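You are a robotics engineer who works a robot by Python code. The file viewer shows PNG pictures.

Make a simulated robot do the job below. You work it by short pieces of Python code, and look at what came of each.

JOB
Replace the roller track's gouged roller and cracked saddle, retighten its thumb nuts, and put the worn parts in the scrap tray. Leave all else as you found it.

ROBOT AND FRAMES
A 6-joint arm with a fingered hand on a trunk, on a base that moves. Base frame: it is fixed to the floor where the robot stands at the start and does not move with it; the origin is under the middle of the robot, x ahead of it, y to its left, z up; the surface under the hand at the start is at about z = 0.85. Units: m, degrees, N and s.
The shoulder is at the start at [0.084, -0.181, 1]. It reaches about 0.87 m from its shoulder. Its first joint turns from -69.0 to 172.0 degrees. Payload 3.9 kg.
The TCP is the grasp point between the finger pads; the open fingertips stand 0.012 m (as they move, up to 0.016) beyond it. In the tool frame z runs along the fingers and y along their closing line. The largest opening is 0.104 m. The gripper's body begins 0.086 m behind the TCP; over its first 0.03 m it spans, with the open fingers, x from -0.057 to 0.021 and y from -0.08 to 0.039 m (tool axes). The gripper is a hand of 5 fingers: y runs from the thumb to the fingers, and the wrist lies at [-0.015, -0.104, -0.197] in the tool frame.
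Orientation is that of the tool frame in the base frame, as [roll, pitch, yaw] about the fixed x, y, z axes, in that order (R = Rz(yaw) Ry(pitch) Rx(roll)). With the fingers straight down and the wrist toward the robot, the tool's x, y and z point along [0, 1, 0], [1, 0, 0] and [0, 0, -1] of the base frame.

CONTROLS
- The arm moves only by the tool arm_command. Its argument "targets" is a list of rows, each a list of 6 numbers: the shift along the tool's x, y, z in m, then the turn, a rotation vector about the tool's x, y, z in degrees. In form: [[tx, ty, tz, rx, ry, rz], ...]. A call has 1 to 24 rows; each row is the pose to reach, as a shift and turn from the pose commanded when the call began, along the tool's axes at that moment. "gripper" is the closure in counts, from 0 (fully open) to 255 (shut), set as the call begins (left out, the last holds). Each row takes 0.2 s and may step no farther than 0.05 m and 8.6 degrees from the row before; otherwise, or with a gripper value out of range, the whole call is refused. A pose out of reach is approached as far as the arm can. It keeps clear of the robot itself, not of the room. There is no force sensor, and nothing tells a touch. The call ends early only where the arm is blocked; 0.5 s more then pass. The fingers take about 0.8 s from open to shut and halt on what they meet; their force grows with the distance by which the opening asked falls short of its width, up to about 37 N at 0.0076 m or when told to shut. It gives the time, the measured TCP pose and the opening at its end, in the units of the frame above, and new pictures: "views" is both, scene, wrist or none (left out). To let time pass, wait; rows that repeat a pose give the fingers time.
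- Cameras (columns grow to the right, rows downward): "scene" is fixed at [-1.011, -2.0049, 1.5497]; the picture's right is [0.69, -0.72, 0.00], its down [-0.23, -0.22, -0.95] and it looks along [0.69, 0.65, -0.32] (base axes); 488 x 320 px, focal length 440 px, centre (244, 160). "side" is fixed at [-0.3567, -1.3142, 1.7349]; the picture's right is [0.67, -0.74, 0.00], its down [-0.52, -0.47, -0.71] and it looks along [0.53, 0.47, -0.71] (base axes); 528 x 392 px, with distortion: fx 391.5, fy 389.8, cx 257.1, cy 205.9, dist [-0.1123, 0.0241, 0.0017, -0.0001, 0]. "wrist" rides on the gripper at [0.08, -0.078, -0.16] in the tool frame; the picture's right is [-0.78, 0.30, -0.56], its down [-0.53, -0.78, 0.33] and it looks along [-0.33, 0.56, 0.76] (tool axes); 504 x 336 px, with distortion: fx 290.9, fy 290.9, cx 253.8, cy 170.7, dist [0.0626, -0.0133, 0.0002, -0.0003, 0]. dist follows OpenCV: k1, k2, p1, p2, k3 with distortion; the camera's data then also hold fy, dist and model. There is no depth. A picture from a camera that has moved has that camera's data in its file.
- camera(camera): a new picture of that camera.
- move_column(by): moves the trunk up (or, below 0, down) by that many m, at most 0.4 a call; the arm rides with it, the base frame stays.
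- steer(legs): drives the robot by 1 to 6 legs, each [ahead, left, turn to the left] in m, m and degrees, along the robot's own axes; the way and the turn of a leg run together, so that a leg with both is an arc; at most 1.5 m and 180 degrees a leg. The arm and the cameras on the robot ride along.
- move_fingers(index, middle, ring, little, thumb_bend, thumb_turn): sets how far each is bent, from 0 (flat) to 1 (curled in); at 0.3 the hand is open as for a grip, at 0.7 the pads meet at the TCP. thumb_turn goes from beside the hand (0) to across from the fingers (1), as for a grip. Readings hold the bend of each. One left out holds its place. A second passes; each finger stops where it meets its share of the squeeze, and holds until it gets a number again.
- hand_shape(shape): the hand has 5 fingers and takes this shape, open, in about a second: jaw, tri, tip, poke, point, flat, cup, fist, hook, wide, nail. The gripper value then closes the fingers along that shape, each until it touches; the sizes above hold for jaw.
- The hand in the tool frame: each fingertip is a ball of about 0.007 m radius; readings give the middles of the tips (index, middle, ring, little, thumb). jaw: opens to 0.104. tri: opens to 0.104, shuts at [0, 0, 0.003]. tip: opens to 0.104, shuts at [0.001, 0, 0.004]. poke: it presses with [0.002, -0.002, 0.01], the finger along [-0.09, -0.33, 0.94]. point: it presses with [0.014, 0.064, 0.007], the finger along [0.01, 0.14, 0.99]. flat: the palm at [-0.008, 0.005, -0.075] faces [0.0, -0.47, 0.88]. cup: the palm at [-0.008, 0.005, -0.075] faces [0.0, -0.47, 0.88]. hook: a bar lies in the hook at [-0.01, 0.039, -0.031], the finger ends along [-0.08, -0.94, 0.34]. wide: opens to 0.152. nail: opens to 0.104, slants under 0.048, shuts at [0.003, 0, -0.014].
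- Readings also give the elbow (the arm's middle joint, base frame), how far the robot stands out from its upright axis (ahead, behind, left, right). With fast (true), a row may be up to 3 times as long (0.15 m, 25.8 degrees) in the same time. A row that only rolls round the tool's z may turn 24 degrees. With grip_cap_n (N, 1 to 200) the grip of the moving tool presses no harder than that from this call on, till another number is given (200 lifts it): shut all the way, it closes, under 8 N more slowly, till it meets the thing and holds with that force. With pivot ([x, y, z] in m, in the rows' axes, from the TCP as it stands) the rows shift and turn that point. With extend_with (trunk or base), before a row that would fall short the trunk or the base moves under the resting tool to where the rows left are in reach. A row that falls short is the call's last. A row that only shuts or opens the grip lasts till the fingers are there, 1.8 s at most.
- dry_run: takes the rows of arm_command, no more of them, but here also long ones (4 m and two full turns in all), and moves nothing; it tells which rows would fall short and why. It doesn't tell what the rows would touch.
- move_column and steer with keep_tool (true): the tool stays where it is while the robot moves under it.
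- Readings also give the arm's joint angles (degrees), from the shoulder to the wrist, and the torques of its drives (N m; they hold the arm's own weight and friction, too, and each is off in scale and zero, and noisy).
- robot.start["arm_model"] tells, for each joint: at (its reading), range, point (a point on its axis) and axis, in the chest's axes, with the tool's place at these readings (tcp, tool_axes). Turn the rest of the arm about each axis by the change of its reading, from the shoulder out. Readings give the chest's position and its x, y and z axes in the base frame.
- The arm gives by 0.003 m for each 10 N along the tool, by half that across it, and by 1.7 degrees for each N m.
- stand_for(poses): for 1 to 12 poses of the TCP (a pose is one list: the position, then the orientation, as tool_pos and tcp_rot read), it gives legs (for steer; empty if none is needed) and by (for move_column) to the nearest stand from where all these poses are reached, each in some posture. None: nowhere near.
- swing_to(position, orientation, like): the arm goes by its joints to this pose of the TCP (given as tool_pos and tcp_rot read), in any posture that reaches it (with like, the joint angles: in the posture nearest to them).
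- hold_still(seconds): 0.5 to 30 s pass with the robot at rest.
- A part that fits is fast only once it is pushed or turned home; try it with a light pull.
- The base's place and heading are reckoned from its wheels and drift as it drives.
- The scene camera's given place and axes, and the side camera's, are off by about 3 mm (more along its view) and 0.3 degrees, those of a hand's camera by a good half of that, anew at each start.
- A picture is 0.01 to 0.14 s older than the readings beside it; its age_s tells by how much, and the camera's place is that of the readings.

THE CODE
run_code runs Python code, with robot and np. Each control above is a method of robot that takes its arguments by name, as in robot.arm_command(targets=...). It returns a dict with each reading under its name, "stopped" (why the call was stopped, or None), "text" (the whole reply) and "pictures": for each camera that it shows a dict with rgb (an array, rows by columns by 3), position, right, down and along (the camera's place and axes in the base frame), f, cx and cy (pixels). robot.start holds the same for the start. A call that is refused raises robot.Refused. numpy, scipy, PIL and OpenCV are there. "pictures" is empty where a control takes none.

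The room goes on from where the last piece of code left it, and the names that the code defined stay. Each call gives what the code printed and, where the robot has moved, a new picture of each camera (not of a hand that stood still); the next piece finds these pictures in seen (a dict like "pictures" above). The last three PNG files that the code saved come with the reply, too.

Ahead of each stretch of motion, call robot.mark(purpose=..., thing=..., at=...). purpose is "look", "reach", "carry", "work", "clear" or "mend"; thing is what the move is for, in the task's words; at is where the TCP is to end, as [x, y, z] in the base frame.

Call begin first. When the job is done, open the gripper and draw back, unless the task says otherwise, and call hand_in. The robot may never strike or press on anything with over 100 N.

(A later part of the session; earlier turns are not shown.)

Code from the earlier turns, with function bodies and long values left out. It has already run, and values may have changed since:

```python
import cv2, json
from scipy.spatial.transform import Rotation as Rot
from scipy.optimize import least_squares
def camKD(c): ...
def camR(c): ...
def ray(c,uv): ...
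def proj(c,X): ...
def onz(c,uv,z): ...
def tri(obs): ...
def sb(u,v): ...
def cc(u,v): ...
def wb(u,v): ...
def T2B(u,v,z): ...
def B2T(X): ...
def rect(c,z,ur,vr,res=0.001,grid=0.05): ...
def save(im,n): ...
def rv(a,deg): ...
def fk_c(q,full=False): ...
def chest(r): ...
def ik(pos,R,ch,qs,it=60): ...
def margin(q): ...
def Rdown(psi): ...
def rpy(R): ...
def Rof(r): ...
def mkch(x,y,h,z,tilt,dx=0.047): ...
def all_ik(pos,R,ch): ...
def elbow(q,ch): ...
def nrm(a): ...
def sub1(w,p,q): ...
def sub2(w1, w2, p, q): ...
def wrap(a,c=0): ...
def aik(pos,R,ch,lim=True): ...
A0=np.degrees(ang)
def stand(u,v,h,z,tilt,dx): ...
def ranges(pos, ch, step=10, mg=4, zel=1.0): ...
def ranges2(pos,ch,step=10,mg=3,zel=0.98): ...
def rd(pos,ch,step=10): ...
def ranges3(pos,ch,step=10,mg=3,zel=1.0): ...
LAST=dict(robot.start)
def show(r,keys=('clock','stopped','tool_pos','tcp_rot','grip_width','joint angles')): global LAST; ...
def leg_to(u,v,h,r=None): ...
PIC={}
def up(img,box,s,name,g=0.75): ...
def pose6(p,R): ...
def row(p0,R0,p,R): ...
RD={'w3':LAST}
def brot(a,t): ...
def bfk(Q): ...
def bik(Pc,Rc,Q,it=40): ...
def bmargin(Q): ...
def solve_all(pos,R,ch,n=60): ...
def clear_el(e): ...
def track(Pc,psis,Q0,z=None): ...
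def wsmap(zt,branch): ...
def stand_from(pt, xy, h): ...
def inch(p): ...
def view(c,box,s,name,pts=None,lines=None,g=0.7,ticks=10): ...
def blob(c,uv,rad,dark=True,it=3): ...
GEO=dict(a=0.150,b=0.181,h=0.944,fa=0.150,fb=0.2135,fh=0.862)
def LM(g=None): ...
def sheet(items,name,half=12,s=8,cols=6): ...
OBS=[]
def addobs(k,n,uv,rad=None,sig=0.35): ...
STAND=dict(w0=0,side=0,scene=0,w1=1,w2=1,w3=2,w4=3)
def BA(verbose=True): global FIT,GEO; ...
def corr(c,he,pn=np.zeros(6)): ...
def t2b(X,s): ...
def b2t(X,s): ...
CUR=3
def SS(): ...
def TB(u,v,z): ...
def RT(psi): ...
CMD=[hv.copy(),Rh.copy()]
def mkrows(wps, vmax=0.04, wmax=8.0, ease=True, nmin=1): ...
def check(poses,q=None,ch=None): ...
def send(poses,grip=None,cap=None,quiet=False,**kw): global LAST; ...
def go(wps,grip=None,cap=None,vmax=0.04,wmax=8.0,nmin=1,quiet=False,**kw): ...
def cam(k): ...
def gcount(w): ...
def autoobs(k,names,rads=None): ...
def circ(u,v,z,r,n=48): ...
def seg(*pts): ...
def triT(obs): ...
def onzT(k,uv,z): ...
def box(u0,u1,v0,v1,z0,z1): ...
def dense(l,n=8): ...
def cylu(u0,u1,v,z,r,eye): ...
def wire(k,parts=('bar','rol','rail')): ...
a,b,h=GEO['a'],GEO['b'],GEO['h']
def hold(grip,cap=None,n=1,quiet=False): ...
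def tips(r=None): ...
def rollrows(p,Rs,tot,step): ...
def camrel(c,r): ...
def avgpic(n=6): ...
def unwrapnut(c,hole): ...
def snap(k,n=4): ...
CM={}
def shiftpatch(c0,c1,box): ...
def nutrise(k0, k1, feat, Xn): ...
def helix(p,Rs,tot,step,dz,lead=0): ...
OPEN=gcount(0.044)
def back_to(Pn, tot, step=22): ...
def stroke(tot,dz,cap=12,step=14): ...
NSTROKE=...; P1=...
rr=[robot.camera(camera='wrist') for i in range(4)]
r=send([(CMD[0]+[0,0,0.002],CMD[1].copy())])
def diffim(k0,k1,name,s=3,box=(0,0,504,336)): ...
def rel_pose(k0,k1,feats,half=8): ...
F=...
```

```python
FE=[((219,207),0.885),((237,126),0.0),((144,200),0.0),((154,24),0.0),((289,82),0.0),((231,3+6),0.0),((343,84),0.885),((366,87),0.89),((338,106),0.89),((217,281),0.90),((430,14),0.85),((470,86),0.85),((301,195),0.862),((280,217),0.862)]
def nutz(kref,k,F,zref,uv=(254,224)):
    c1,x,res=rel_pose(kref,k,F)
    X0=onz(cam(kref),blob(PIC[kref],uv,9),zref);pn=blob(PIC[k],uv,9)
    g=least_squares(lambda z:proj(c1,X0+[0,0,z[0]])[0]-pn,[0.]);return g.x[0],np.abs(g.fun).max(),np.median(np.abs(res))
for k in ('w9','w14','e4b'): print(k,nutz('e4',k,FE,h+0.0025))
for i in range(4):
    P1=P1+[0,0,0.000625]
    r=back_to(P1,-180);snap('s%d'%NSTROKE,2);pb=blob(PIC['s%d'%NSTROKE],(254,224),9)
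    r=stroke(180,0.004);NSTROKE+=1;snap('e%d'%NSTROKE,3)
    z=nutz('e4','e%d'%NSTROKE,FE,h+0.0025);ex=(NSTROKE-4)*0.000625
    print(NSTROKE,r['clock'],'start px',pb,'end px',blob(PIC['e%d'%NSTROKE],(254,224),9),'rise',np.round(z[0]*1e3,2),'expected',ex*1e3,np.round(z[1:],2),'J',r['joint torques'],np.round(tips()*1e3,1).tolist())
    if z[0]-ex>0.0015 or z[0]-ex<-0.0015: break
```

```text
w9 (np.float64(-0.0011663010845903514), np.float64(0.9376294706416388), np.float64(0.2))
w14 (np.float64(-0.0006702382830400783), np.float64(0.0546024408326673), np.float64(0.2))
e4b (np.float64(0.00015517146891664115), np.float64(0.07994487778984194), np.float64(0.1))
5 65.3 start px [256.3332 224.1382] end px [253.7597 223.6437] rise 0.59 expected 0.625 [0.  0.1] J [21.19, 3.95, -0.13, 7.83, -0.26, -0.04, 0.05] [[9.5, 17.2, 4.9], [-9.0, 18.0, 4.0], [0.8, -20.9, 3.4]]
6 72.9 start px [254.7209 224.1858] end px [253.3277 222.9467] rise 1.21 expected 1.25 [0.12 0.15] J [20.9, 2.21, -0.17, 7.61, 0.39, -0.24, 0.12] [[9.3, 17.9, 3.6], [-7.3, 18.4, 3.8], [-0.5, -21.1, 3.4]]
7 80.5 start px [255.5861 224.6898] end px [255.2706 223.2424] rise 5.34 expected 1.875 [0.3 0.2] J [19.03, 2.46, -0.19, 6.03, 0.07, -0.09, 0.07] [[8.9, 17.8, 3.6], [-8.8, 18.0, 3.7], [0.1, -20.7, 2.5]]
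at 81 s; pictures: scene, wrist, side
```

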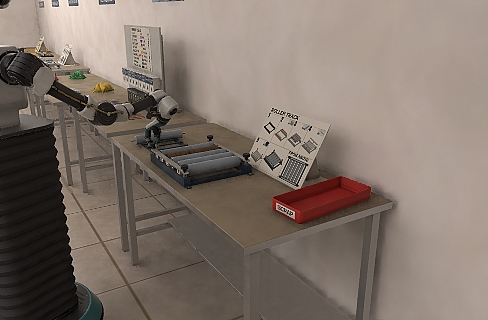

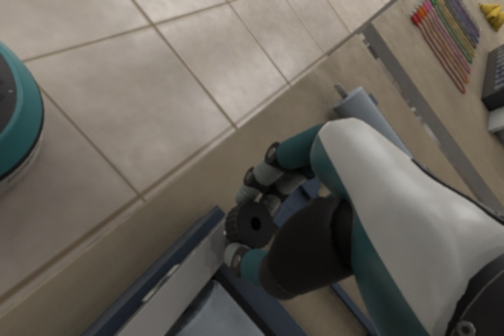

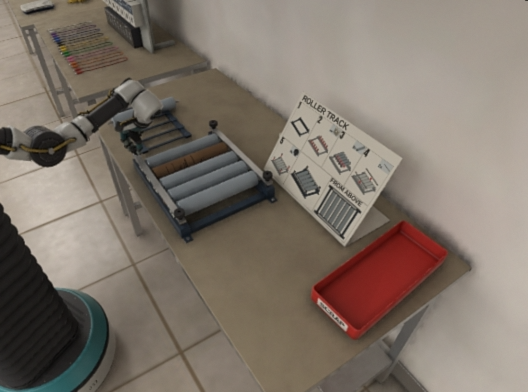

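```python
TZ=0.845
PARK=dict(NL=(-0.075,-0.272),NR=(-0.14,-0.272))
cur=b2t(CMD[0],SS());print(cur)
for psi in (-60,-40,-20,0,20):
    print(psi,[check(mkrows([(TB(cur[0],cur[1],0.99),RT(110)),(TB(-0.12,0.0,1.0),RT(40)),(TB(*PARK[k],0.98),RT(psi)),(TB(*PARK[k],0.865),RT(psi))])) for k in PARK])
```

```text
[-0.1521  0.1799  0.9405]
-60 [{'margin': -25.2, 'elbow': -0.179, 'err': 0.0031, 'q': [54.0, 34.0, -3.0, -18.0, -37.0, 73.0]}, {'margin': 9.7, 'elbow': -0.179, 'err': 0.0, 'q': [12.0, 41.0, 58.0, 4.0, -66.0, 77.0]}]
-40 [{'margin': 9.8, 'elbow': -0.179, 'err': 0.0, 'q': [31.0, 39.0, 32.0, 6.0, -44.0, 47.0]}, {'margin': 9.8, 'elbow': -0.179, 'err': 0.0, 'q': [4.0, 45.0, 65.0, 14.0, -54.0, 62.0]}]
-20 [{'margin': 9.7, 'elbow': -0.179, 'err': 0.0, 'q': [28.0, 42.0, 37.0, 27.0, -40.0, 18.0]}, {'margin': 9.7, 'elbow': -0.179, 'err': 0.0, 'q': [-1.0, 50.0, 67.0, 29.0, -43.0, 41.0]}]
0 [{'margin': 0.7, 'elbow': -0.179, 'err': 0.0023, 'q': [38.0, 45.0, 23.0, 52.0, -39.0, -27.0]}, {'margin': -28.3, 'elbow': -0.179, 'err': 0.051, 'q': [-94.0, 125.0, 65.0, 119.0, 23.0, 37.0]}]
20 [{'margin': 5.5, 'elbow': -0.179, 'err': 0.058, 'q': [35.0, 47.0, 27.0, 69.0, -53.0, -52.0]}, {'margin': 9.7, 'elbow': -0.179, 'err': 0.0, 'q': [8.0, 56.0, 53.0, 79.0, -44.0, -36.0]}]
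at 81 s; pictures: none, as the robot has not moved
```

```python
PARK=dict(NL=(-0.10,-0.265),NR=(-0.155,-0.283))
robot.mark(purpose='carry',thing='near left thumb nut',at=list(TB(*PARK['NL'],0.8655)))
lift=[(CMD[0]+[0,0,z],CMD[1].copy()) for z in (0.004,0.011,0.019)]
send(lift);snap('w15');print(blob(PIC['w15'],(254,224),9))
go([(TB(cur[0],cur[1]-0.02,0.985),RT(95)),(TB(-0.13,-0.20,0.99),RT(-15)),(TB(-0.105,-0.255,0.965),RT(-30)),(TB(*PARK['NL'],0.925),RT(-35)),(TB(*PARK['NL'],0.876),RT(-35))],vmax=0.04,wmax=8.5)
snap('w16');print(blob(PIC['w16'],(254,224),9))
view(cam('w15'),(170,170,290,290),7,'a.png')
view(cam('w16'),(60,100,320,300),4,'b.png')
```

```text
t 81.5 stop None dp mm [-0.6 -0.5 -1.2] dr [ 0.2  0.  -0.1] w 0.0218 at [-0.1525  0.1793  0.9583]
[255.3765 223.3194]
t 85.9 stop None dp mm [ 0.8 -0.7  0.2] dr [-0.1  0.2  0.1] w 0.022 at [-0.099  -0.2654  0.8762]
[255.8559 224.551 ]
at 86 s; pictures: scene, wrist, side, a.png, b.png
```

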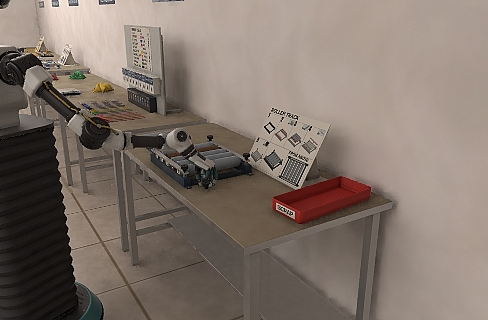

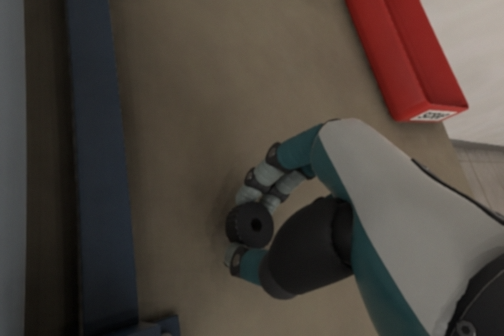

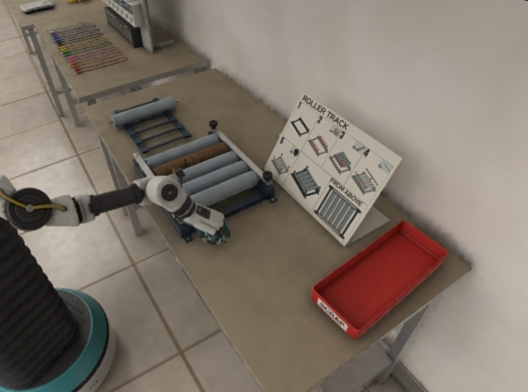

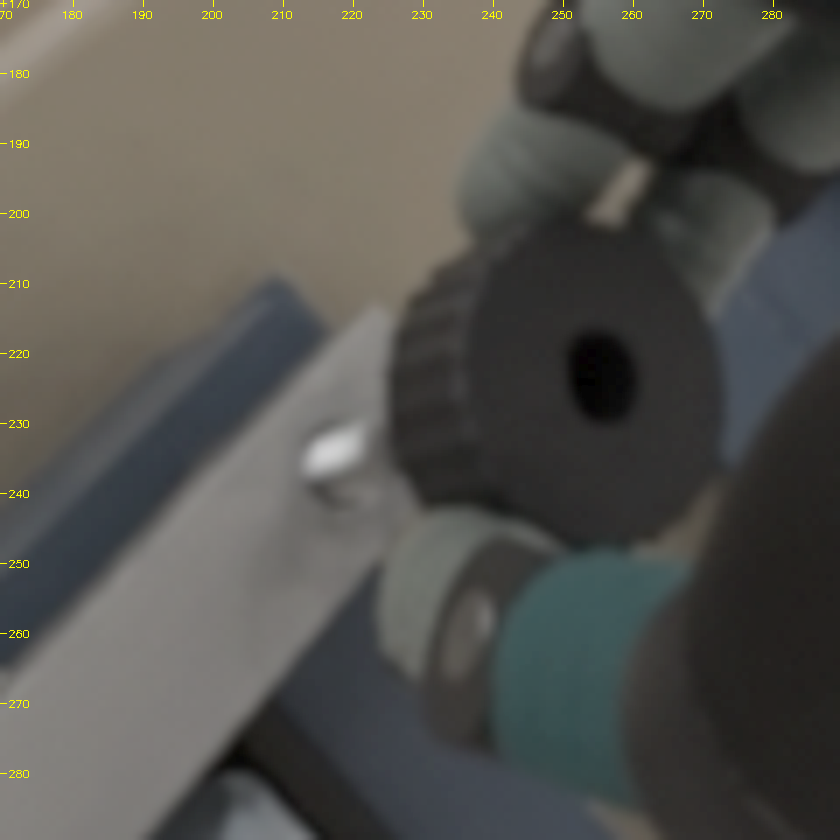

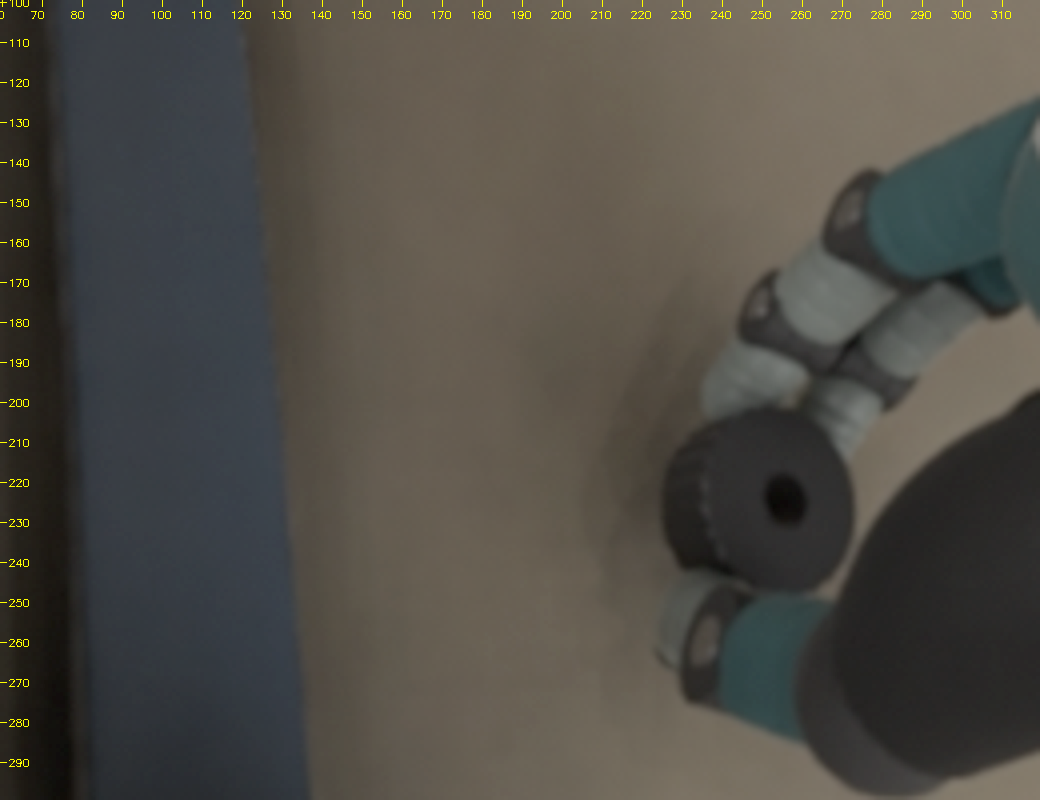

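```python
send([(TB(*PARK['NL'],z),RT(-35)) for z in (0.871,0.867,0.8645)]);print(LAST['joint torques'],RD['w16']['joint torques']);snap('w17');print(blob(PIC['w17'],(254,224),9))
FP=[((177,318),0.847),((412,117),0.85),((466,106),0.89),((400,120),0.847),((432,116),0.87),((138,322),0.86),((470,163),0.0),((486,180),0.0),((22,200),0.9),((125,150),0.85),((75,150),0.87)]
c1,x,res=rel_pose('w16','w17',FP);print(x,res)
view(cam('w17'),(170,170,290,290),7,'a.png')
up(robot.camera(camera='scene')['pictures']['scene']['rgb'],(180,155,240,200),14,'b.png')
```

```text
t 86.8 stop None dp mm [ 0.5 -0.8  4.6] dr [-0.4 -0.2  0.1] w 0.0226 at [-0.0993 -0.2656  0.8691]
[8.36, 10.52, -0.11, 3.21, -0.54, 0.21, -0.06] [9.74, 12.94, -0.25, 4.99, -1.2, 0.5, 0.08]
[255.9184 223.9821]
[-0.0009  0.0008 -0.0071  0.0813  0.2593 -0.0004] [-0.2  0.4 -0.6  0.2  0.1 -0.1  0.   0.4 -0.  -0.  -0.1  0.4 -0.1 -0.2  0.9 -0.4  0.2 -0.5  0.  -0.1]
at 87 s; pictures: scene, wrist, side, a.png, b.png
```

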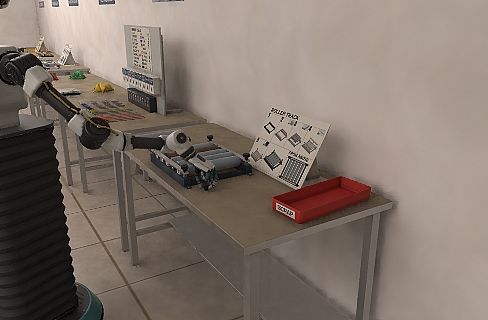

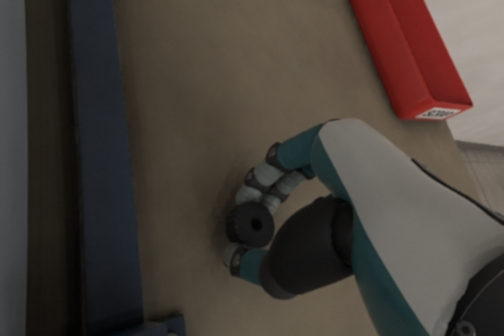

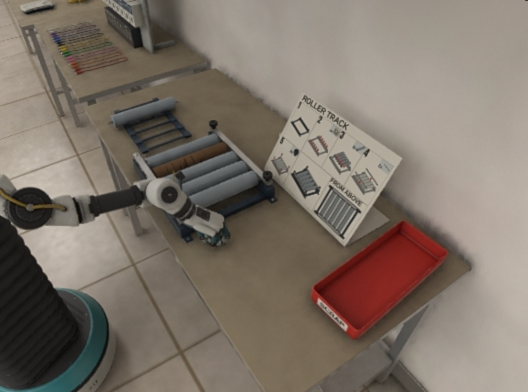

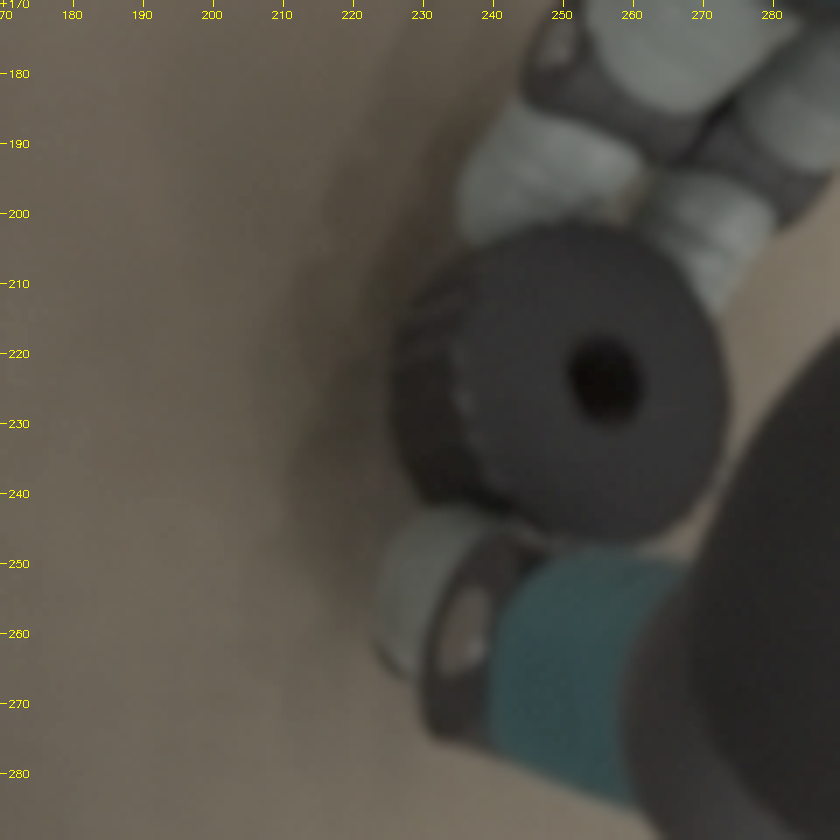

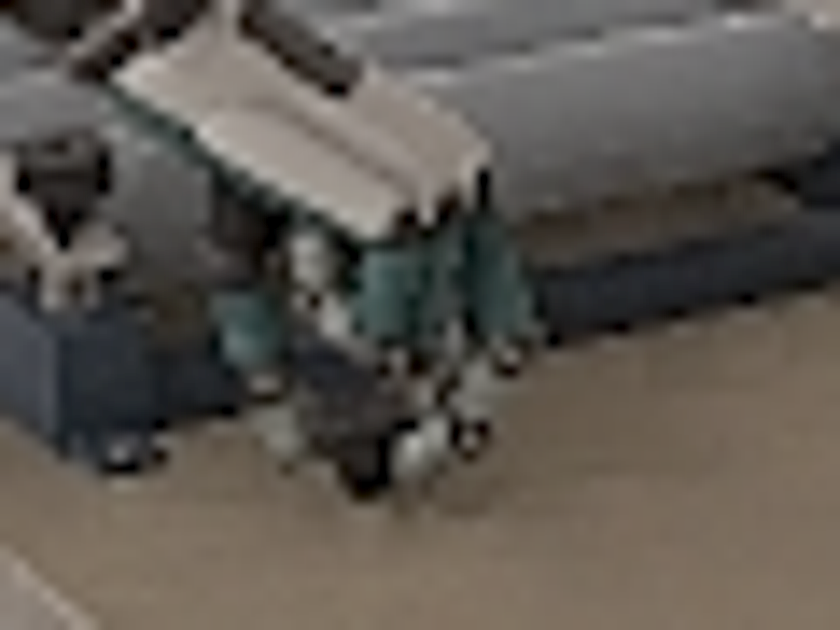

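```python
for lo,hi in ((-115,85),(-105,85),(-100,80)):
    print(lo,hi,check([(TB(-a,-b,h-0.002),RT(p)) for p in list(range(-35,lo-1,-5))+list(range(lo,hi+1,5))]))
robot.mark(purpose='clear',thing='near left thumb nut',at=list(TB(*PARK['NL'],0.93)))
send([(TB(*PARK['NL'],0.868),RT(-35))],quiet=True)
p=CMD[0].copy();Rr=CMD[1].copy()
send([(p,Rr),(p+[0,0,0.012],Rr),(p+[0,0,0.04],Rr),(p+[0,0,0.07],Rr)],grip=gcount(0.048))
snap('w18')
view(cam('w18'),(60,100,320,336),4,'a.png',lines=[circ(*PARK['NL'],0.874,0.015),circ(-a,-b,h,0.015)])
```

```text
-115 85 {'margin': 8.6, 'elbow': -0.219, 'err': 0.0, 'q': [43.0, 49.0, 31.0, 70.0, -93.0, -100.0]}
-105 85 {'margin': 8.6, 'elbow': -0.219, 'err': 0.0, 'q': [43.0, 49.0, 31.0, 70.0, -93.0, -100.0]}
-100 80 {'margin': 11.4, 'elbow': -0.219, 'err': 0.0, 'q': [33.0, 52.0, 42.0, 78.0, -89.0, -90.0]}
t 89.7 stop None dp mm [ 0.4 -2.7  2. ] dr [-0.1  0.  -0. ] w 0.0487 at [-0.0989 -0.2675  0.94  ]
at 90 s; pictures: scene, wrist, side, a.png
```

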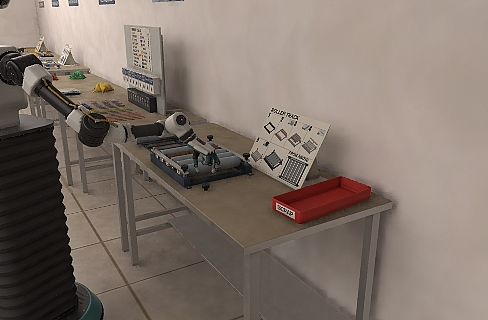

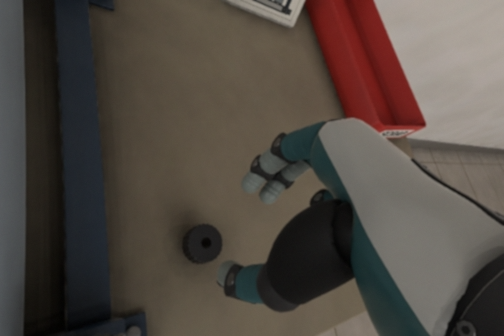

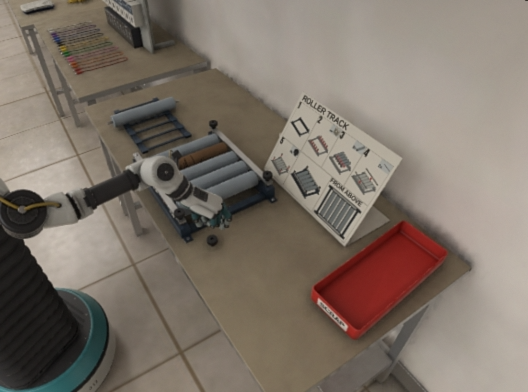

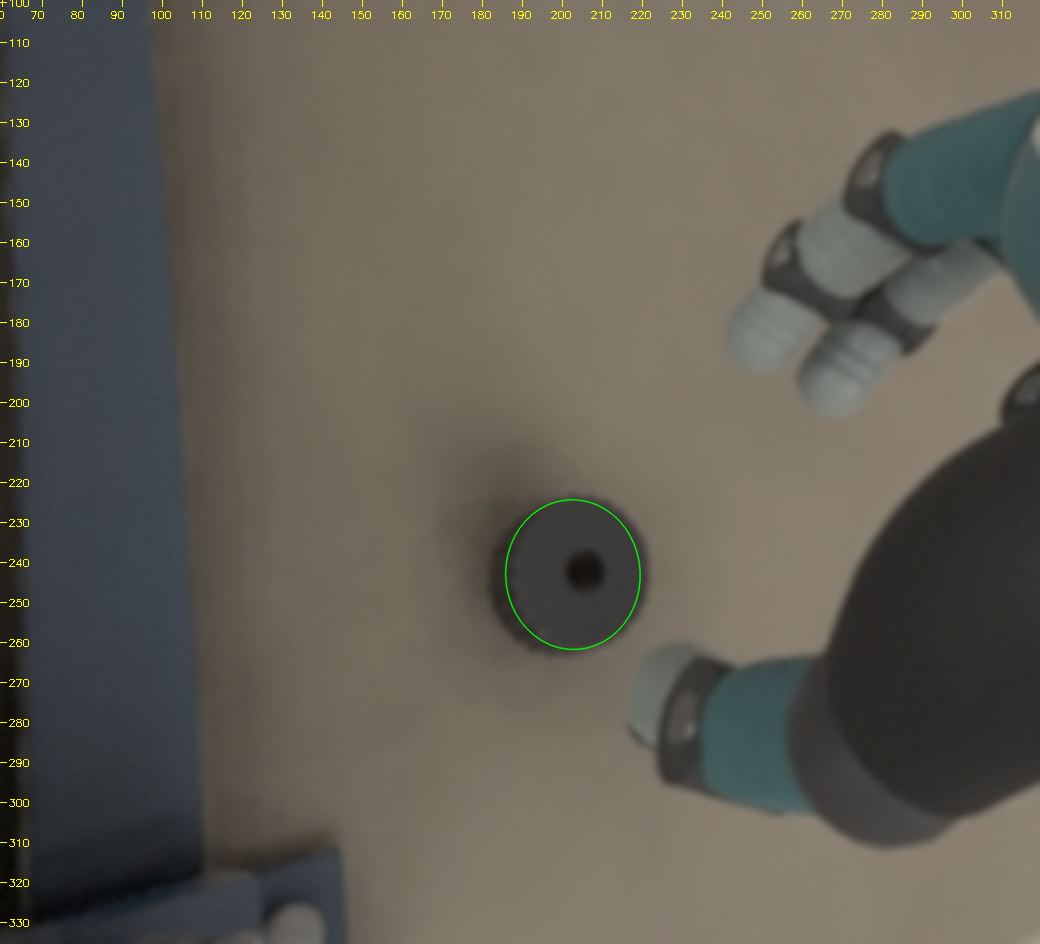

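```python
addobs('w18','fNR',(133.5,331.5),None,0.7)
robot.mark(purpose='reach',thing='near right thumb nut',at=list(TB(-a,-b,h-0.004)))
go([(TB(*PARK['NL'],0.965),RT(-45)),(TB(-a,-b,h+0.035),RT(-100)),(TB(-a,-b,h+0.025),RT(-115))],wmax=8.5)
snap('w19')
view(cam('w19'),(130,170,320,336),6,'a.png',lines=[circ(*PARK['NL'],0.874,0.015),circ(-a,-b,h,0.015)],pts=[t2b(x,SS()) for x in LM().values()])
```

```text
t 92.5 stop None dp mm [0.3 0.9 1.1] dr [ 0.2  0.2 -0.1] w 0.0487 at [-0.1522 -0.1772  0.9632]
at 93 s; pictures: scene, wrist, side, a.png
```

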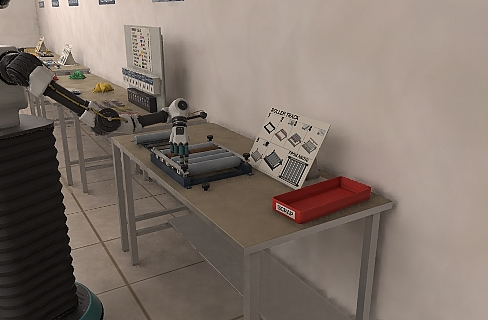

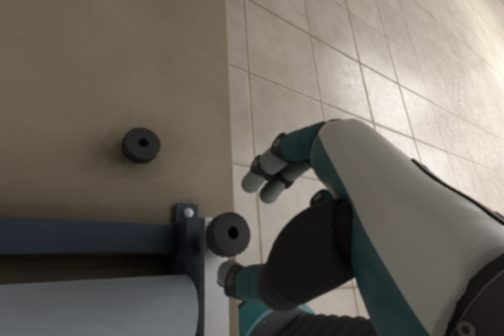

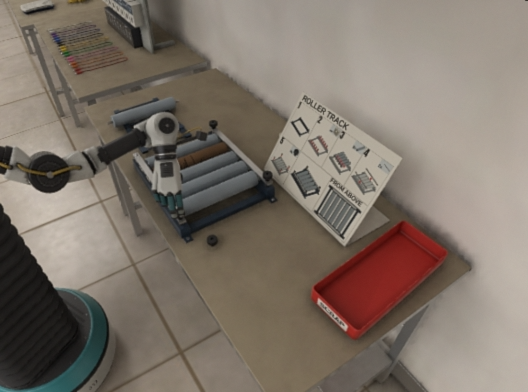

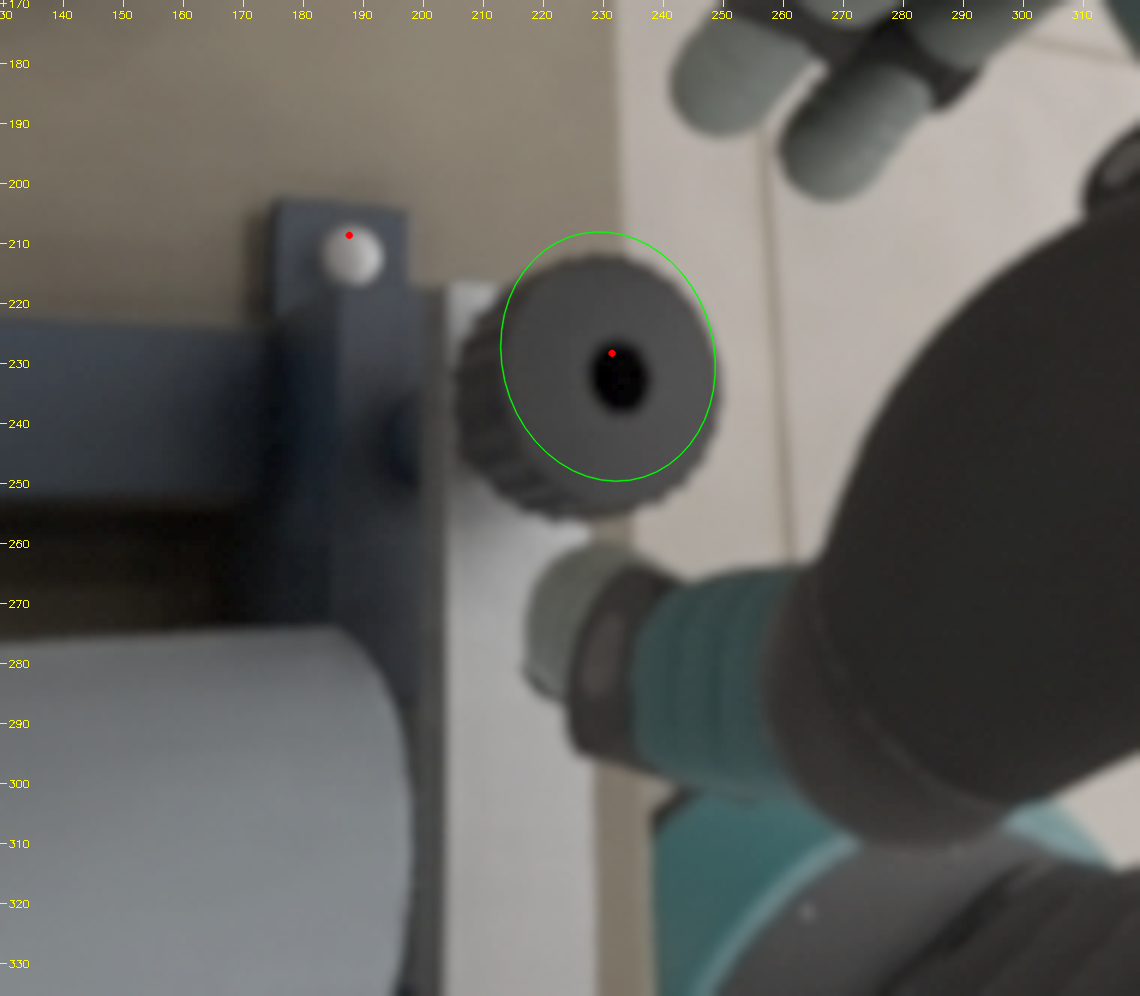

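```python
ks=[k for k in RD if k in PIC and 'tool_pos' in RD[k]]
CAM_T=np.mean([camrel(PIC[k],RD[k]) for k in ks],0);print(CAM_T,np.std([camrel(PIC[k],RD[k]) for k in ks],0))
CAM_R=Rot.from_matrix([camR(PIC[k])@Rof(RD[k]) for k in ks]).mean().as_matrix()
free=[k for k in CM if k[0]=='s' or k in ('w12','w15','w16','w18','w19')]
print('cam-cmd',np.array([np.r_[(PIC[k]['position']-CM[k][0]-CM[k][1]@CAM_T)*1e3,Rot.from_matrix(camR(PIC[k]).T@CAM_R@CM[k][1].T).as_rotvec(degrees=True)] for k in free]).round(2))
print('tool-cmd',np.array([np.r_[(RD[k]['tool_pos']-CM[k][0])*1e3,Rot.from_matrix(Rof(RD[k])@CM[k][1].T).as_rotvec(degrees=True)] for k in free]).round(2))
RAW={}
def fuse(k,use_cmd=True):
    c=RAW.setdefault(k,dict(PIC[k]));r=RD[k]
    Rc=camR(c).T@CAM_R;Rs=[Rc,Rof(r)];w=[1,1]
    if use_cmd and k in CM: Rs.append(CM[k][1]);w.append(0.7)
    R=Rot.from_matrix(Rs).mean(weights=w).as_matrix()
    ps=[c['position']-R@CAM_T,np.array(r['tool_pos'])]+([CM[k][0]] if len(w)==3 else []);w=[1,1,1][:len(w)]
    p=np.average(ps,axis=0,weights=w)
    d=dict(c);d['position']=p+R@CAM_T;d['right'],d['down'],d['along']=CAM_R@R.T;d['tp']=p;d['tR']=R;PIC[k]=d
for k in ks: fuse(k,k in free)
DZ={}
def BA(verbose=True,nlast=3):
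    global GEO,FIT
    keys=sorted({o[0] for o in OBS});st=sorted({STAND[k] for k in keys});gk=list(GEO)
    def unpack(x):
        g=dict(zip(gk,x[:len(gk)]));i=len(gk)
        he=x[i:i+6];i+=6
        S={s:x[i+3*j:i+3*j+3] for j,s in enumerate(st)};i+=3*len(st)
        Pn={k:x[i+6*j:i+6*j+6] for j,k in enumerate(keys)}
        return g,he,S,Pn
    byk={k:[o for o in OBS if o[0]==k] for k in keys}
    def res(x):
        g,he,S,Pn=unpack(x);L=LM(g);r=[]
        for k in keys:
            c=corr(PIC[k],he if k not in('side','scene') else np.zeros(6),Pn[k]);s=S[STAND[k]];oo=byk[k]
            X=t2b(np.array([L[o[1]]+[0,0,DZ.get((k,o[1]),0)] for o in oo]),s)
            r.append(((proj(c,X)-np.array([o[2] for o in oo]))/np.array([o[3] for o in oo])[:,None]).ravel())
        for k in keys: r.append(Pn[k]/(np.r_[[0.0006]*3,[0.08]*3] if k not in('side','scene') else np.r_[[0.003]*3,[0.3]*3]))
        r.append(he/np.r_[[0.0017]*3,[0.18]*3])
        for s in st: r.append(S[s]/np.array([0.05,0.05,3]))
        return np.concatenate(r)
    x0=np.r_[[GEO[k] for k in gk],FIT['he'],np.concatenate([FIT['S'].get(s,np.zeros(3)) for s in st]),np.concatenate([FIT['P'].get(k,np.zeros(6)) for k in keys])]
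    f=least_squares(res,x0,x_scale=0.001,loss='soft_l1',f_scale=2.0)
    g,he,S,Pn=unpack(f.x);GEO=g;FIT['he']=he;FIT['S'].update(S);FIT['P'].update(Pn)
    sd=np.sqrt(np.diag(np.linalg.inv(f.jac.T@f.jac)));sg,she,sS,_=unpack(sd)
    if verbose:
        print({k:(round(float(v),4),round(float(sg[k]),4)) for k,v in g.items()});print('he',he,she)
        for s in st[-nlast:]: print('stand',s,S[s],sS[s])
        n=2*len(OBS);print('rms',np.sqrt(np.mean(f.fun[:n]**2)),'max',np.abs(f.fun[:n]).max())
addobs('w19','nNR',(232.7,232.3),8);addobs('w19','fNR',(188.2,211.9))
for k,dz in (('w6',0),('w9',0.0006),('w12',0.0014),('e4',0.0025),('s4',0.0025),('e6',0.00375),('w14',0.0019)):
    addobs(k,'nNL',(254,224),9);DZ[(k,'nNL')]=dz
addobs('w6','fNL',(169.3,275.4));addobs('w12','fNL',(170.4,272.8));addobs('w6','nNR',(392,56.9),3)
BA();a,b,h=GEO['a'],GEO['b'],GEO['h']
print({k:np.round(FIT['P'][k][:3]*1e3,1).tolist() for k in FIT['P']})
```

```text
[ 0.0798 -0.0775 -0.1602] [0.0009 0.0009 0.001 ]
cam-cmd [[ 0.63 -1.11 -0.53  0.03  0.12 -0.03]
 [ 1.29 -0.63  0.57  0.05  0.19 -0.01]
 [ 0.19 -0.53 -0.45  0.12 -0.17 -0.29]
 [ 0.59 -0.03 -0.08 -0.09 -0.05 -0.2 ]
 [ 0.69 -1.93  1.8   0.28 -0.06 -0.22]
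 [-0.74 -0.55 -0.5   0.19  0.12 -0.23]
 [ 1.07 -0.84  0.95 -0.09 -0.08 -0.05]
 [ 1.47 -2.24  1.55 -0.24 -0.03  0.06]
 [ 1.87  0.52 -0.73  0.17  0.19 -0.05]]
tool-cmd [[-0.83 -0.87 -0.77 -0.01  0.1   0.07]
 [ 0.43  0.61  0.03 -0.11  0.09 -0.03]
 [ 0.73  0.61  0.2   0.12 -0.19 -0.23]
 [-1.07 -0.89 -0.12 -0.1  -0.01 -0.13]
 [ 0.83  0.41  0.45  0.31 -0.18 -0.23]
 [-0.57 -0.49 -1.25  0.2   0.02 -0.13]
 [ 0.81 -0.69  0.2  -0.13  0.15  0.07]
 [ 0.41 -2.69  2.   -0.14  0.01 -0.03]
 [ 0.33  0.88  1.13  0.19  0.23 -0.13]]
{'a': (0.1522, 0.0004), 'b': (0.178, 0.0003), 'h': (0.9377, 0.0022), 'fa': (0.1524, 0.0004), 'fb': (0.2123, 0.0003), 'fh': (0.8531, 0.0024)}
he [-0.0027 -0.0002 -0.002   0.0701 -0.0805  0.1756] [0.0012 0.0008 0.0016 0.1004 0.0932 0.1051]
stand 1 [-0.001   0.0034 -0.1098] [0.0014 0.0013 0.1639]
stand 2 [-0.002   0.0041 -0.0995] [0.0019 0.0018 0.1834]
stand 3 [-0.0016 -0.0024 -0.4214] [0.0005 0.0004 0.0874]
rms 0.4766896476712388 max 1.9278734094730308
{'scene': [-0.2, -0.1, -0.5], 'side': [-0.5, -0.2, -0.1], 'w0': [0.0, 0.0, 0.3], 'w1': [0.3, -0.3, 0.0], 'w2': [-0.3, 0.3, -0.0], 'w3': [0.0, -0.0, -0.2], 'w4': [0.5, -0.1, -0.0], 'w5': [-0.2, 0.8, 0.2], 'e4': [-0.4, -0.2, -0.3], 'e6': [-0.0, 0.0, 0.0], 's4': [0.6, -0.3, -0.1], 'w12': [-0.2, 0.1, -0.2], 'w14': [-0.2, -0.1, -0.1], 'w18': [-0.3, -0.1, 0.1], 'w19': [0.3, 0.1, -0.2], 'w6': [-0.1, -0.4, 0.6], 'w9': [0.2, 0.1, 0.1]}
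at 93 s; pictures: none, as the robot has not moved
```

```python
def tipcirc(k,r=0.007,idx=(0,1,4)):
    c=cam(k);pn=FIT['P'].get(k,np.zeros(6));c=corr(PIC[k],FIT['he']);L=[]
    for t in np.array(RD[k]['fingertips'])[list(idx)]:
        X=PIC[k]['tp']+PIC[k]['tR']@t;d=nrm(X-c['position']);e1=nrm(np.cross(d,[0,0,1]));e2=np.cross(d,e1);th=np.linspace(0,2*np.pi,40)[:,None]
        L.append(X+r*(np.cos(th)*e1+np.sin(th)*e2))
    return c,L
ims=[]
for k in ('w19','w18','w4'):
    c,L=tipcirc(k);print(k,tips(RD[k])*1e3)
    ims.append(view(c,(190,135,290,335),6,None,lines=L))
save(np.hstack(ims),'a.png')
print('vertical he in tool',CAM_R.T@FIT['he'][:3])
```

```text
w19 [[  8.2  30.5   5. ]
 [ -8.7  31.6   4.1]
 [  0.3 -32.    2.5]]
w18 [[  8.2  30.5   5. ]
 [ -8.7  31.6   4.1]
 [  0.3 -32.    2.5]]
w4 [[  7.6  57.6   4.1]
 [ -8.5  58.7   4.3]
 [  1.1 -60.3   1.9]]
vertical he in tool [ 0.0029 -0.0018 -0.0001]
at 93 s; pictures: a.png
```

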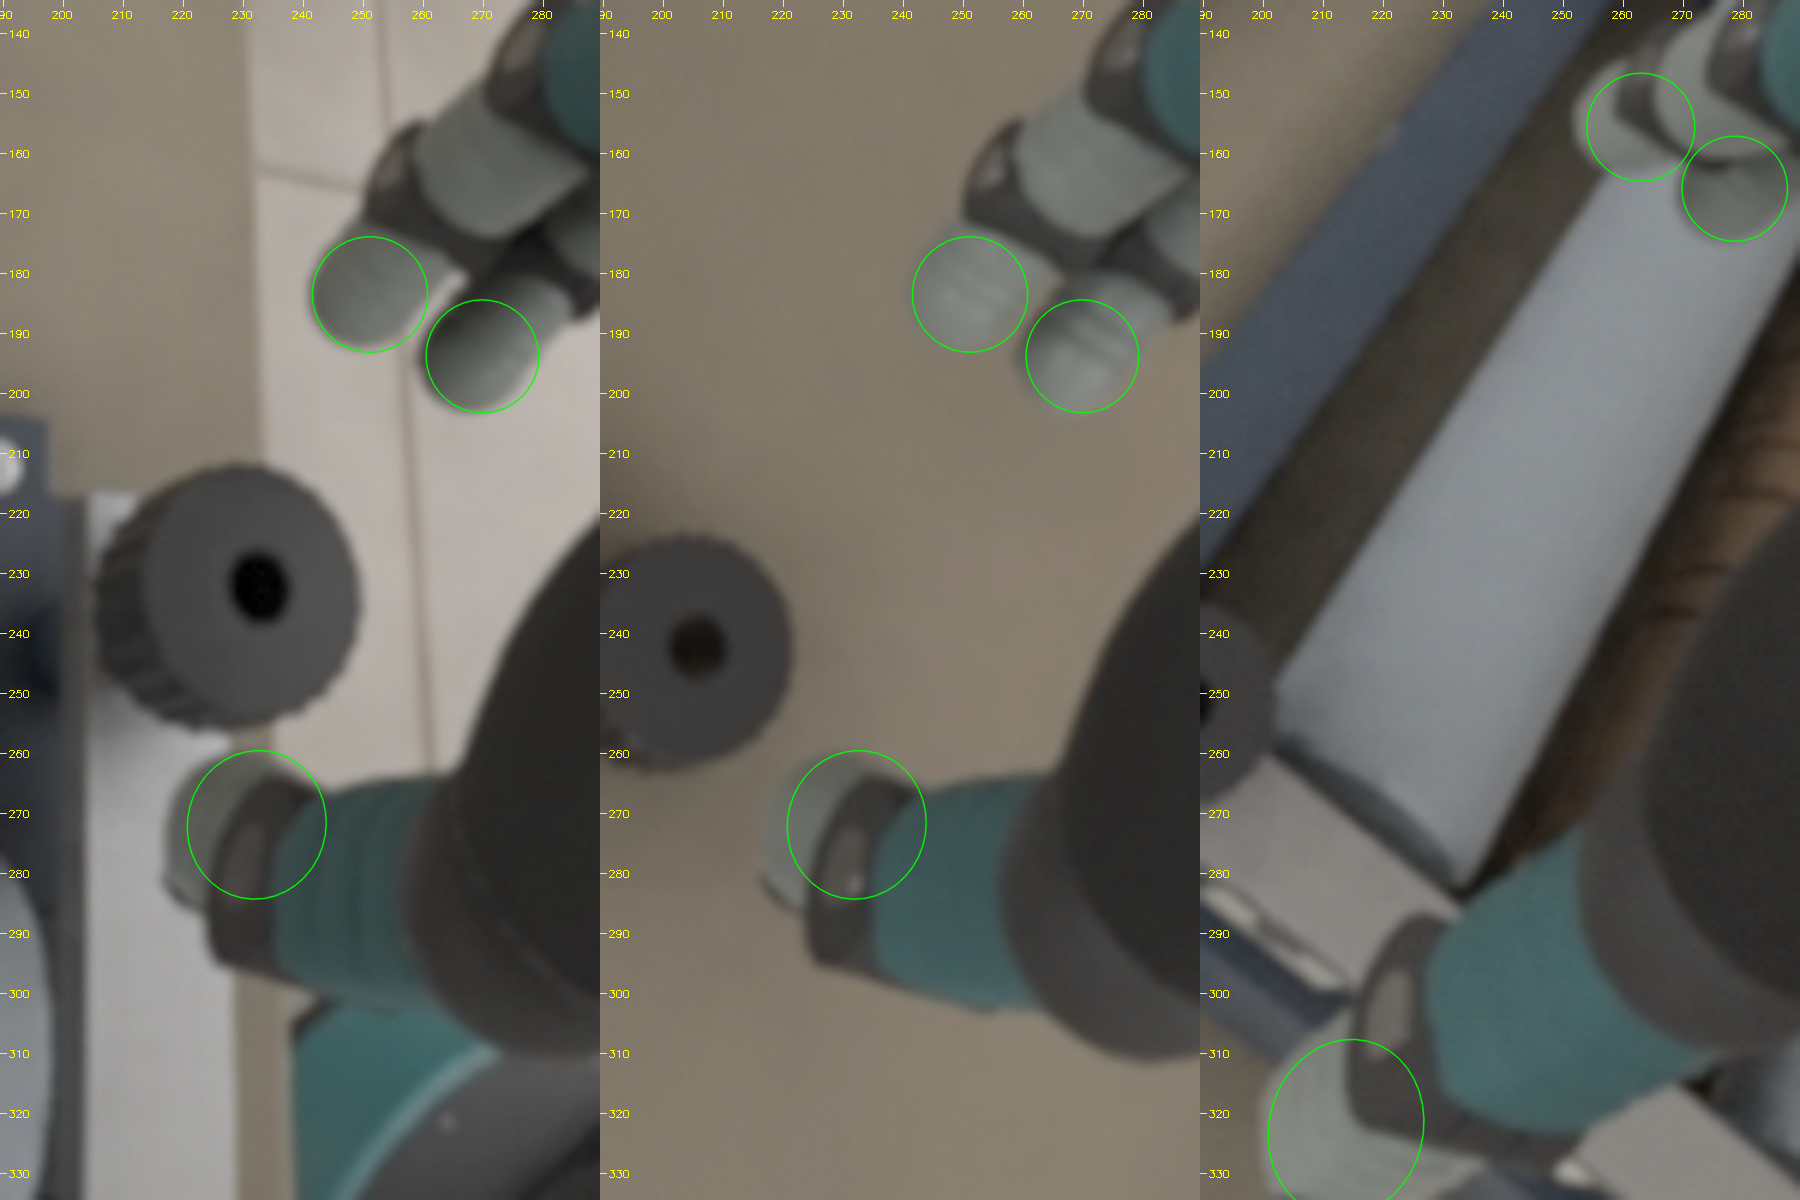

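```python
TZ=0.847
def raycast(c,uvs,s,extra=()):
    K,D=camKD(c);p=cv2.undistortPoints(np.array(uvs,float).reshape(-1,1,2),K,D)[:,0]
    d=np.c_[p,np.ones(len(p))]@camR(c)@rv([0,0,1],A0+s[2]);o=b2t(c['position'],s)
    t=np.where(d[:,2]<-0.05,-o[2]/np.minimum(d[:,2],-0.05),20.)
    B=[(-0.208,0.46,-0.75,0.75,0.82,TZ),(-0.25,0.46,0.83,2.3,0.82,TZ),(0.46,0.5,-5,5,0,3),(-0.137,0.137,0.175,0.199,TZ,0.868),(-0.137,0.137,-0.199,-0.175,TZ,0.868),(-0.1,0.1,0.255,0.61,TZ,0.856),(-0.133,0.133,0.48,0.53,TZ,0.90)]
    for su in (-1,1): B+=[(su*a-0.015,su*a+0.015,-0.199,0.199,TZ,0.885),(su*a-0.01,su*a+0.01,-0.194,0.194,0.885,0.911)]
    for u0,u1,v0,v1,z0,z1 in B+list(extra):
        with np.errstate(divide='ignore',invalid='ignore'):
            t0=(np.array([u0,v0,z0])-o)/d;t1=(np.array([u1,v1,z1])-o)/d
        tn=np.minimum(t0,t1).max(1);tf=np.maximum(t0,t1).min(1);t=np.where((tn<tf)&(tn>0)&(tn<t),tn,t)
    for i in range(-2,3):
        oc=o[1:]-[i*0.0625,0.893];A=(d[:,1:]**2).sum(1);Bq=d[:,1:]@oc;dis=Bq**2-A*(oc@oc-0.025**2)
        tt=(-Bq-np.sqrt(np.maximum(dis,0)))/A;ok=(dis>0)&(np.abs(o[0]+tt*d[:,0])<0.134)&(tt<t)&(tt>0);t=np.where(ok,tt,t)
    return t2b(o+d*t[:,None],s)
HM=np.full((336,504),255,np.uint8)
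cv2.fillPoly(HM,[np.array([(226,190),(238,150),(275,122),(325,108),(365,108),(425,148),(504,200),(504,336),(345,336),(335,300),(285,322),(225,305),(210,275),(214,215)])],0)
def rel_auto(k0,k1,mask=HM):
    g=lambda k:(lambda x:np.clip(x*100/x[mask>0].mean(),0,255).astype(np.uint8))(PIC[k]['rgb'].astype(np.float32).mean(2))
    g0,g1=g(k0),g(k1)
    p=cv2.goodFeaturesToTrack(g0,120,0.01,7,mask=cv2.erode(mask,np.ones((9,9),np.uint8)),blockSize=7)
    p1,st,er=cv2.calcOpticalFlowPyrLK(g0,g1,p,None,winSize=(13,13),maxLevel=2)
    ok=st[:,0]>0;p=p[ok,0].astype(float);p1=p1[ok,0].astype(float);c0=cam(k0);X=raycast(c0,p,FIT['S'][STAND[k0]])
    dep=np.linalg.norm(X-c0['position'],axis=1);w=np.where(dep<0.45,1.,0.5)[:,None]
    f=least_squares(lambda x:np.r_[((proj(corr(c0,np.zeros(6),x),X)-p1)/0.12*w).ravel(),x[:3]/0.005,x[3:]/0.6],np.zeros(6),x_scale=0.001,loss='cauchy')
    return corr(c0,np.zeros(6),f.x),f.x,int((dep<0.45).sum())
def nutz2(kref,k,zref,uv=(254,224)):
    c1,x,n=rel_auto(kref,k)
    X0=onz(cam(kref),blob(PIC[kref],uv,9),zref);pn=blob(PIC[k],uv,9)
    g=least_squares(lambda z:proj(c1,X0+[0,0,z[0]])[0]-pn,[0.]);return round(g.x[0]*1e3,2),round(np.abs(g.fun).max(),2),n
print([nutz2('e4',k,h+0.0025) for k in ('w14','e5','e6','e7')])
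def snap(k,n=3,free=False):
    ps=[robot.camera(camera='wrist')['pictures']['wrist'] for i in range(n)]
    c=dict(ps[-1]);c['rgb']=np.mean([p['rgb'].astype(float) for p in ps],0).round().astype(np.uint8)
    PIC[k]=c;RD[k]=LAST;STAND[k]=CUR;CM[k]=(CMD[0].copy(),CMD[1].copy());RAW.pop(k,None);FIT['P'].pop(k,None);fuse(k,free);return PIC[k]
def pxoff(k,target=(254.6,223.7),uv=None):
    d=blob(PIC[k],uv or target,9)-target
    return np.linalg.solve([[-1.19,0.455],[-0.73,-1.34]],d)
print(check([(TB(-a,-b,h-0.002),RT(p)) for p in range(-115,-135,-5)]))
go([(TB(-a,-b,h-0.004),RT(-115))],vmax=0.015,grip=OPEN);snap('nr_s0',free=True);print(blob(PIC['nr_s0'],(254,224),9),pxoff('nr_s0'))
```

```text
[(np.float64(-0.74), np.float64(0.27), 7), (np.float64(0.5), np.float64(0.22), 7), (np.float64(0.9), np.float64(0.24), 7), (np.float64(5.15), np.float64(0.13), 7)]
{'margin': 7.6, 'elbow': -0.228, 'err': 0.0, 'q': [48.0, 28.0, 30.0, -9.0, -106.0, 129.0]}
t 93.6 stop None dp mm [-0.3  0.3  0.1] dr [ 0.2  0.2 -0.1] w 0.0449 at [-0.1526 -0.1778  0.9338]
[255.4395 223.9479] [-0.6424  0.165 ]
at 94 s; pictures: scene, wrist, side
```

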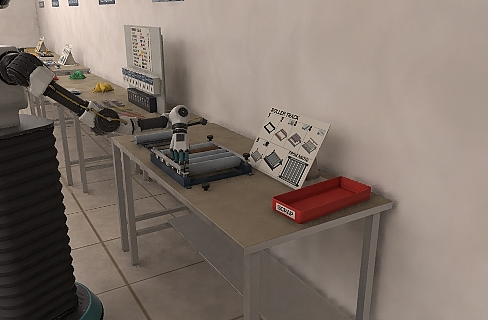

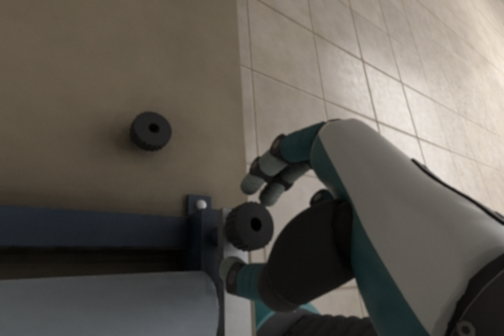

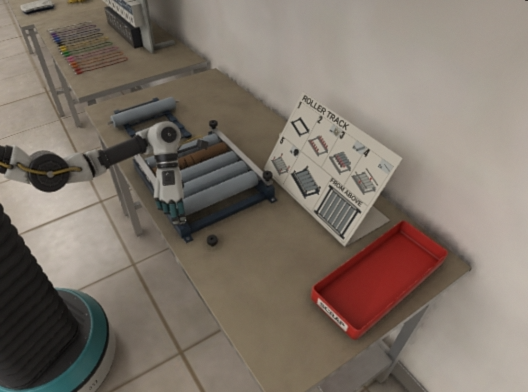

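```python
robot.mark(purpose='work',thing='near right thumb nut',at=list(CMD[0]))
P1=CMD[0].copy()
r=stroke(52,0.0002,cap=26,step=8);print(r['clock'],np.round(tips()*1e3,1).tolist(),r['joint torques']);snap('nr_m')
r=send(helix(CMD[0],CMD[1].copy(),148,14,0.0005),cap=12,fast=True);print(np.round(tips()*1e3,1).tolist(),r['joint torques']);snap('nr_e1')
print(pxoff('nr_m'),pxoff('nr_e1'))
def knurl(k):
    # knurl profile against the angle in the tool frame
    c=corr(PIC[k],FIT['he']);R=PIC[k]['tR'];X=onz(c,blob(PIC[k],(254,224),9),PIC[k]['tp'][2]+0.004)
    th=np.radians(np.arange(-110,30,0.5));zs=np.arange(-0.002,0.013,0.0003)
    P_=np.array([[X+R@np.array([0.015*np.cos(t),0.015*np.sin(t),z]) for t in th] for z in zs])
    p=proj(c,P_.reshape(-1,3)).reshape(len(zs),len(th),2).astype(np.float32)
    im=cv2.remap(PIC[k]['rgb'],p[...,0],p[...,1],cv2.INTER_CUBIC).astype(float)
    return np.clip((im-10)*5,0,255).astype(np.uint8)
save(cv2.resize(np.vstack([knurl(k) for k in ('nr_s0','nr_m','nr_e1')]),None,fx=4,fy=4),'a.png')
```

```text
96.3 [[8.4, 18.0, 5.0], [-10.2, 16.8, 2.8], [1.1, -19.9, 2.4]] [10.8, 12.04, -0.04, 5.48, -1.76, 0.25, -0.01]
t 99.2 stop None dp mm [-0.2 -0.8 -0. ] dr [-0.  -0.3 -0.2] w 0.0253 at [-0.1522 -0.1788  0.9344]
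[[9.5, 20.4, 3.9], [-8.2, 18.8, 2.5], [2.0, -18.5, 2.2]] [13.11, 12.8, -0.21, 4.79, -0.54, 0.86, -0.19]
[-0.3808  0.461 ] [1.9577 1.4213]
at 99 s; pictures: scene, wrist, side, a.png
```

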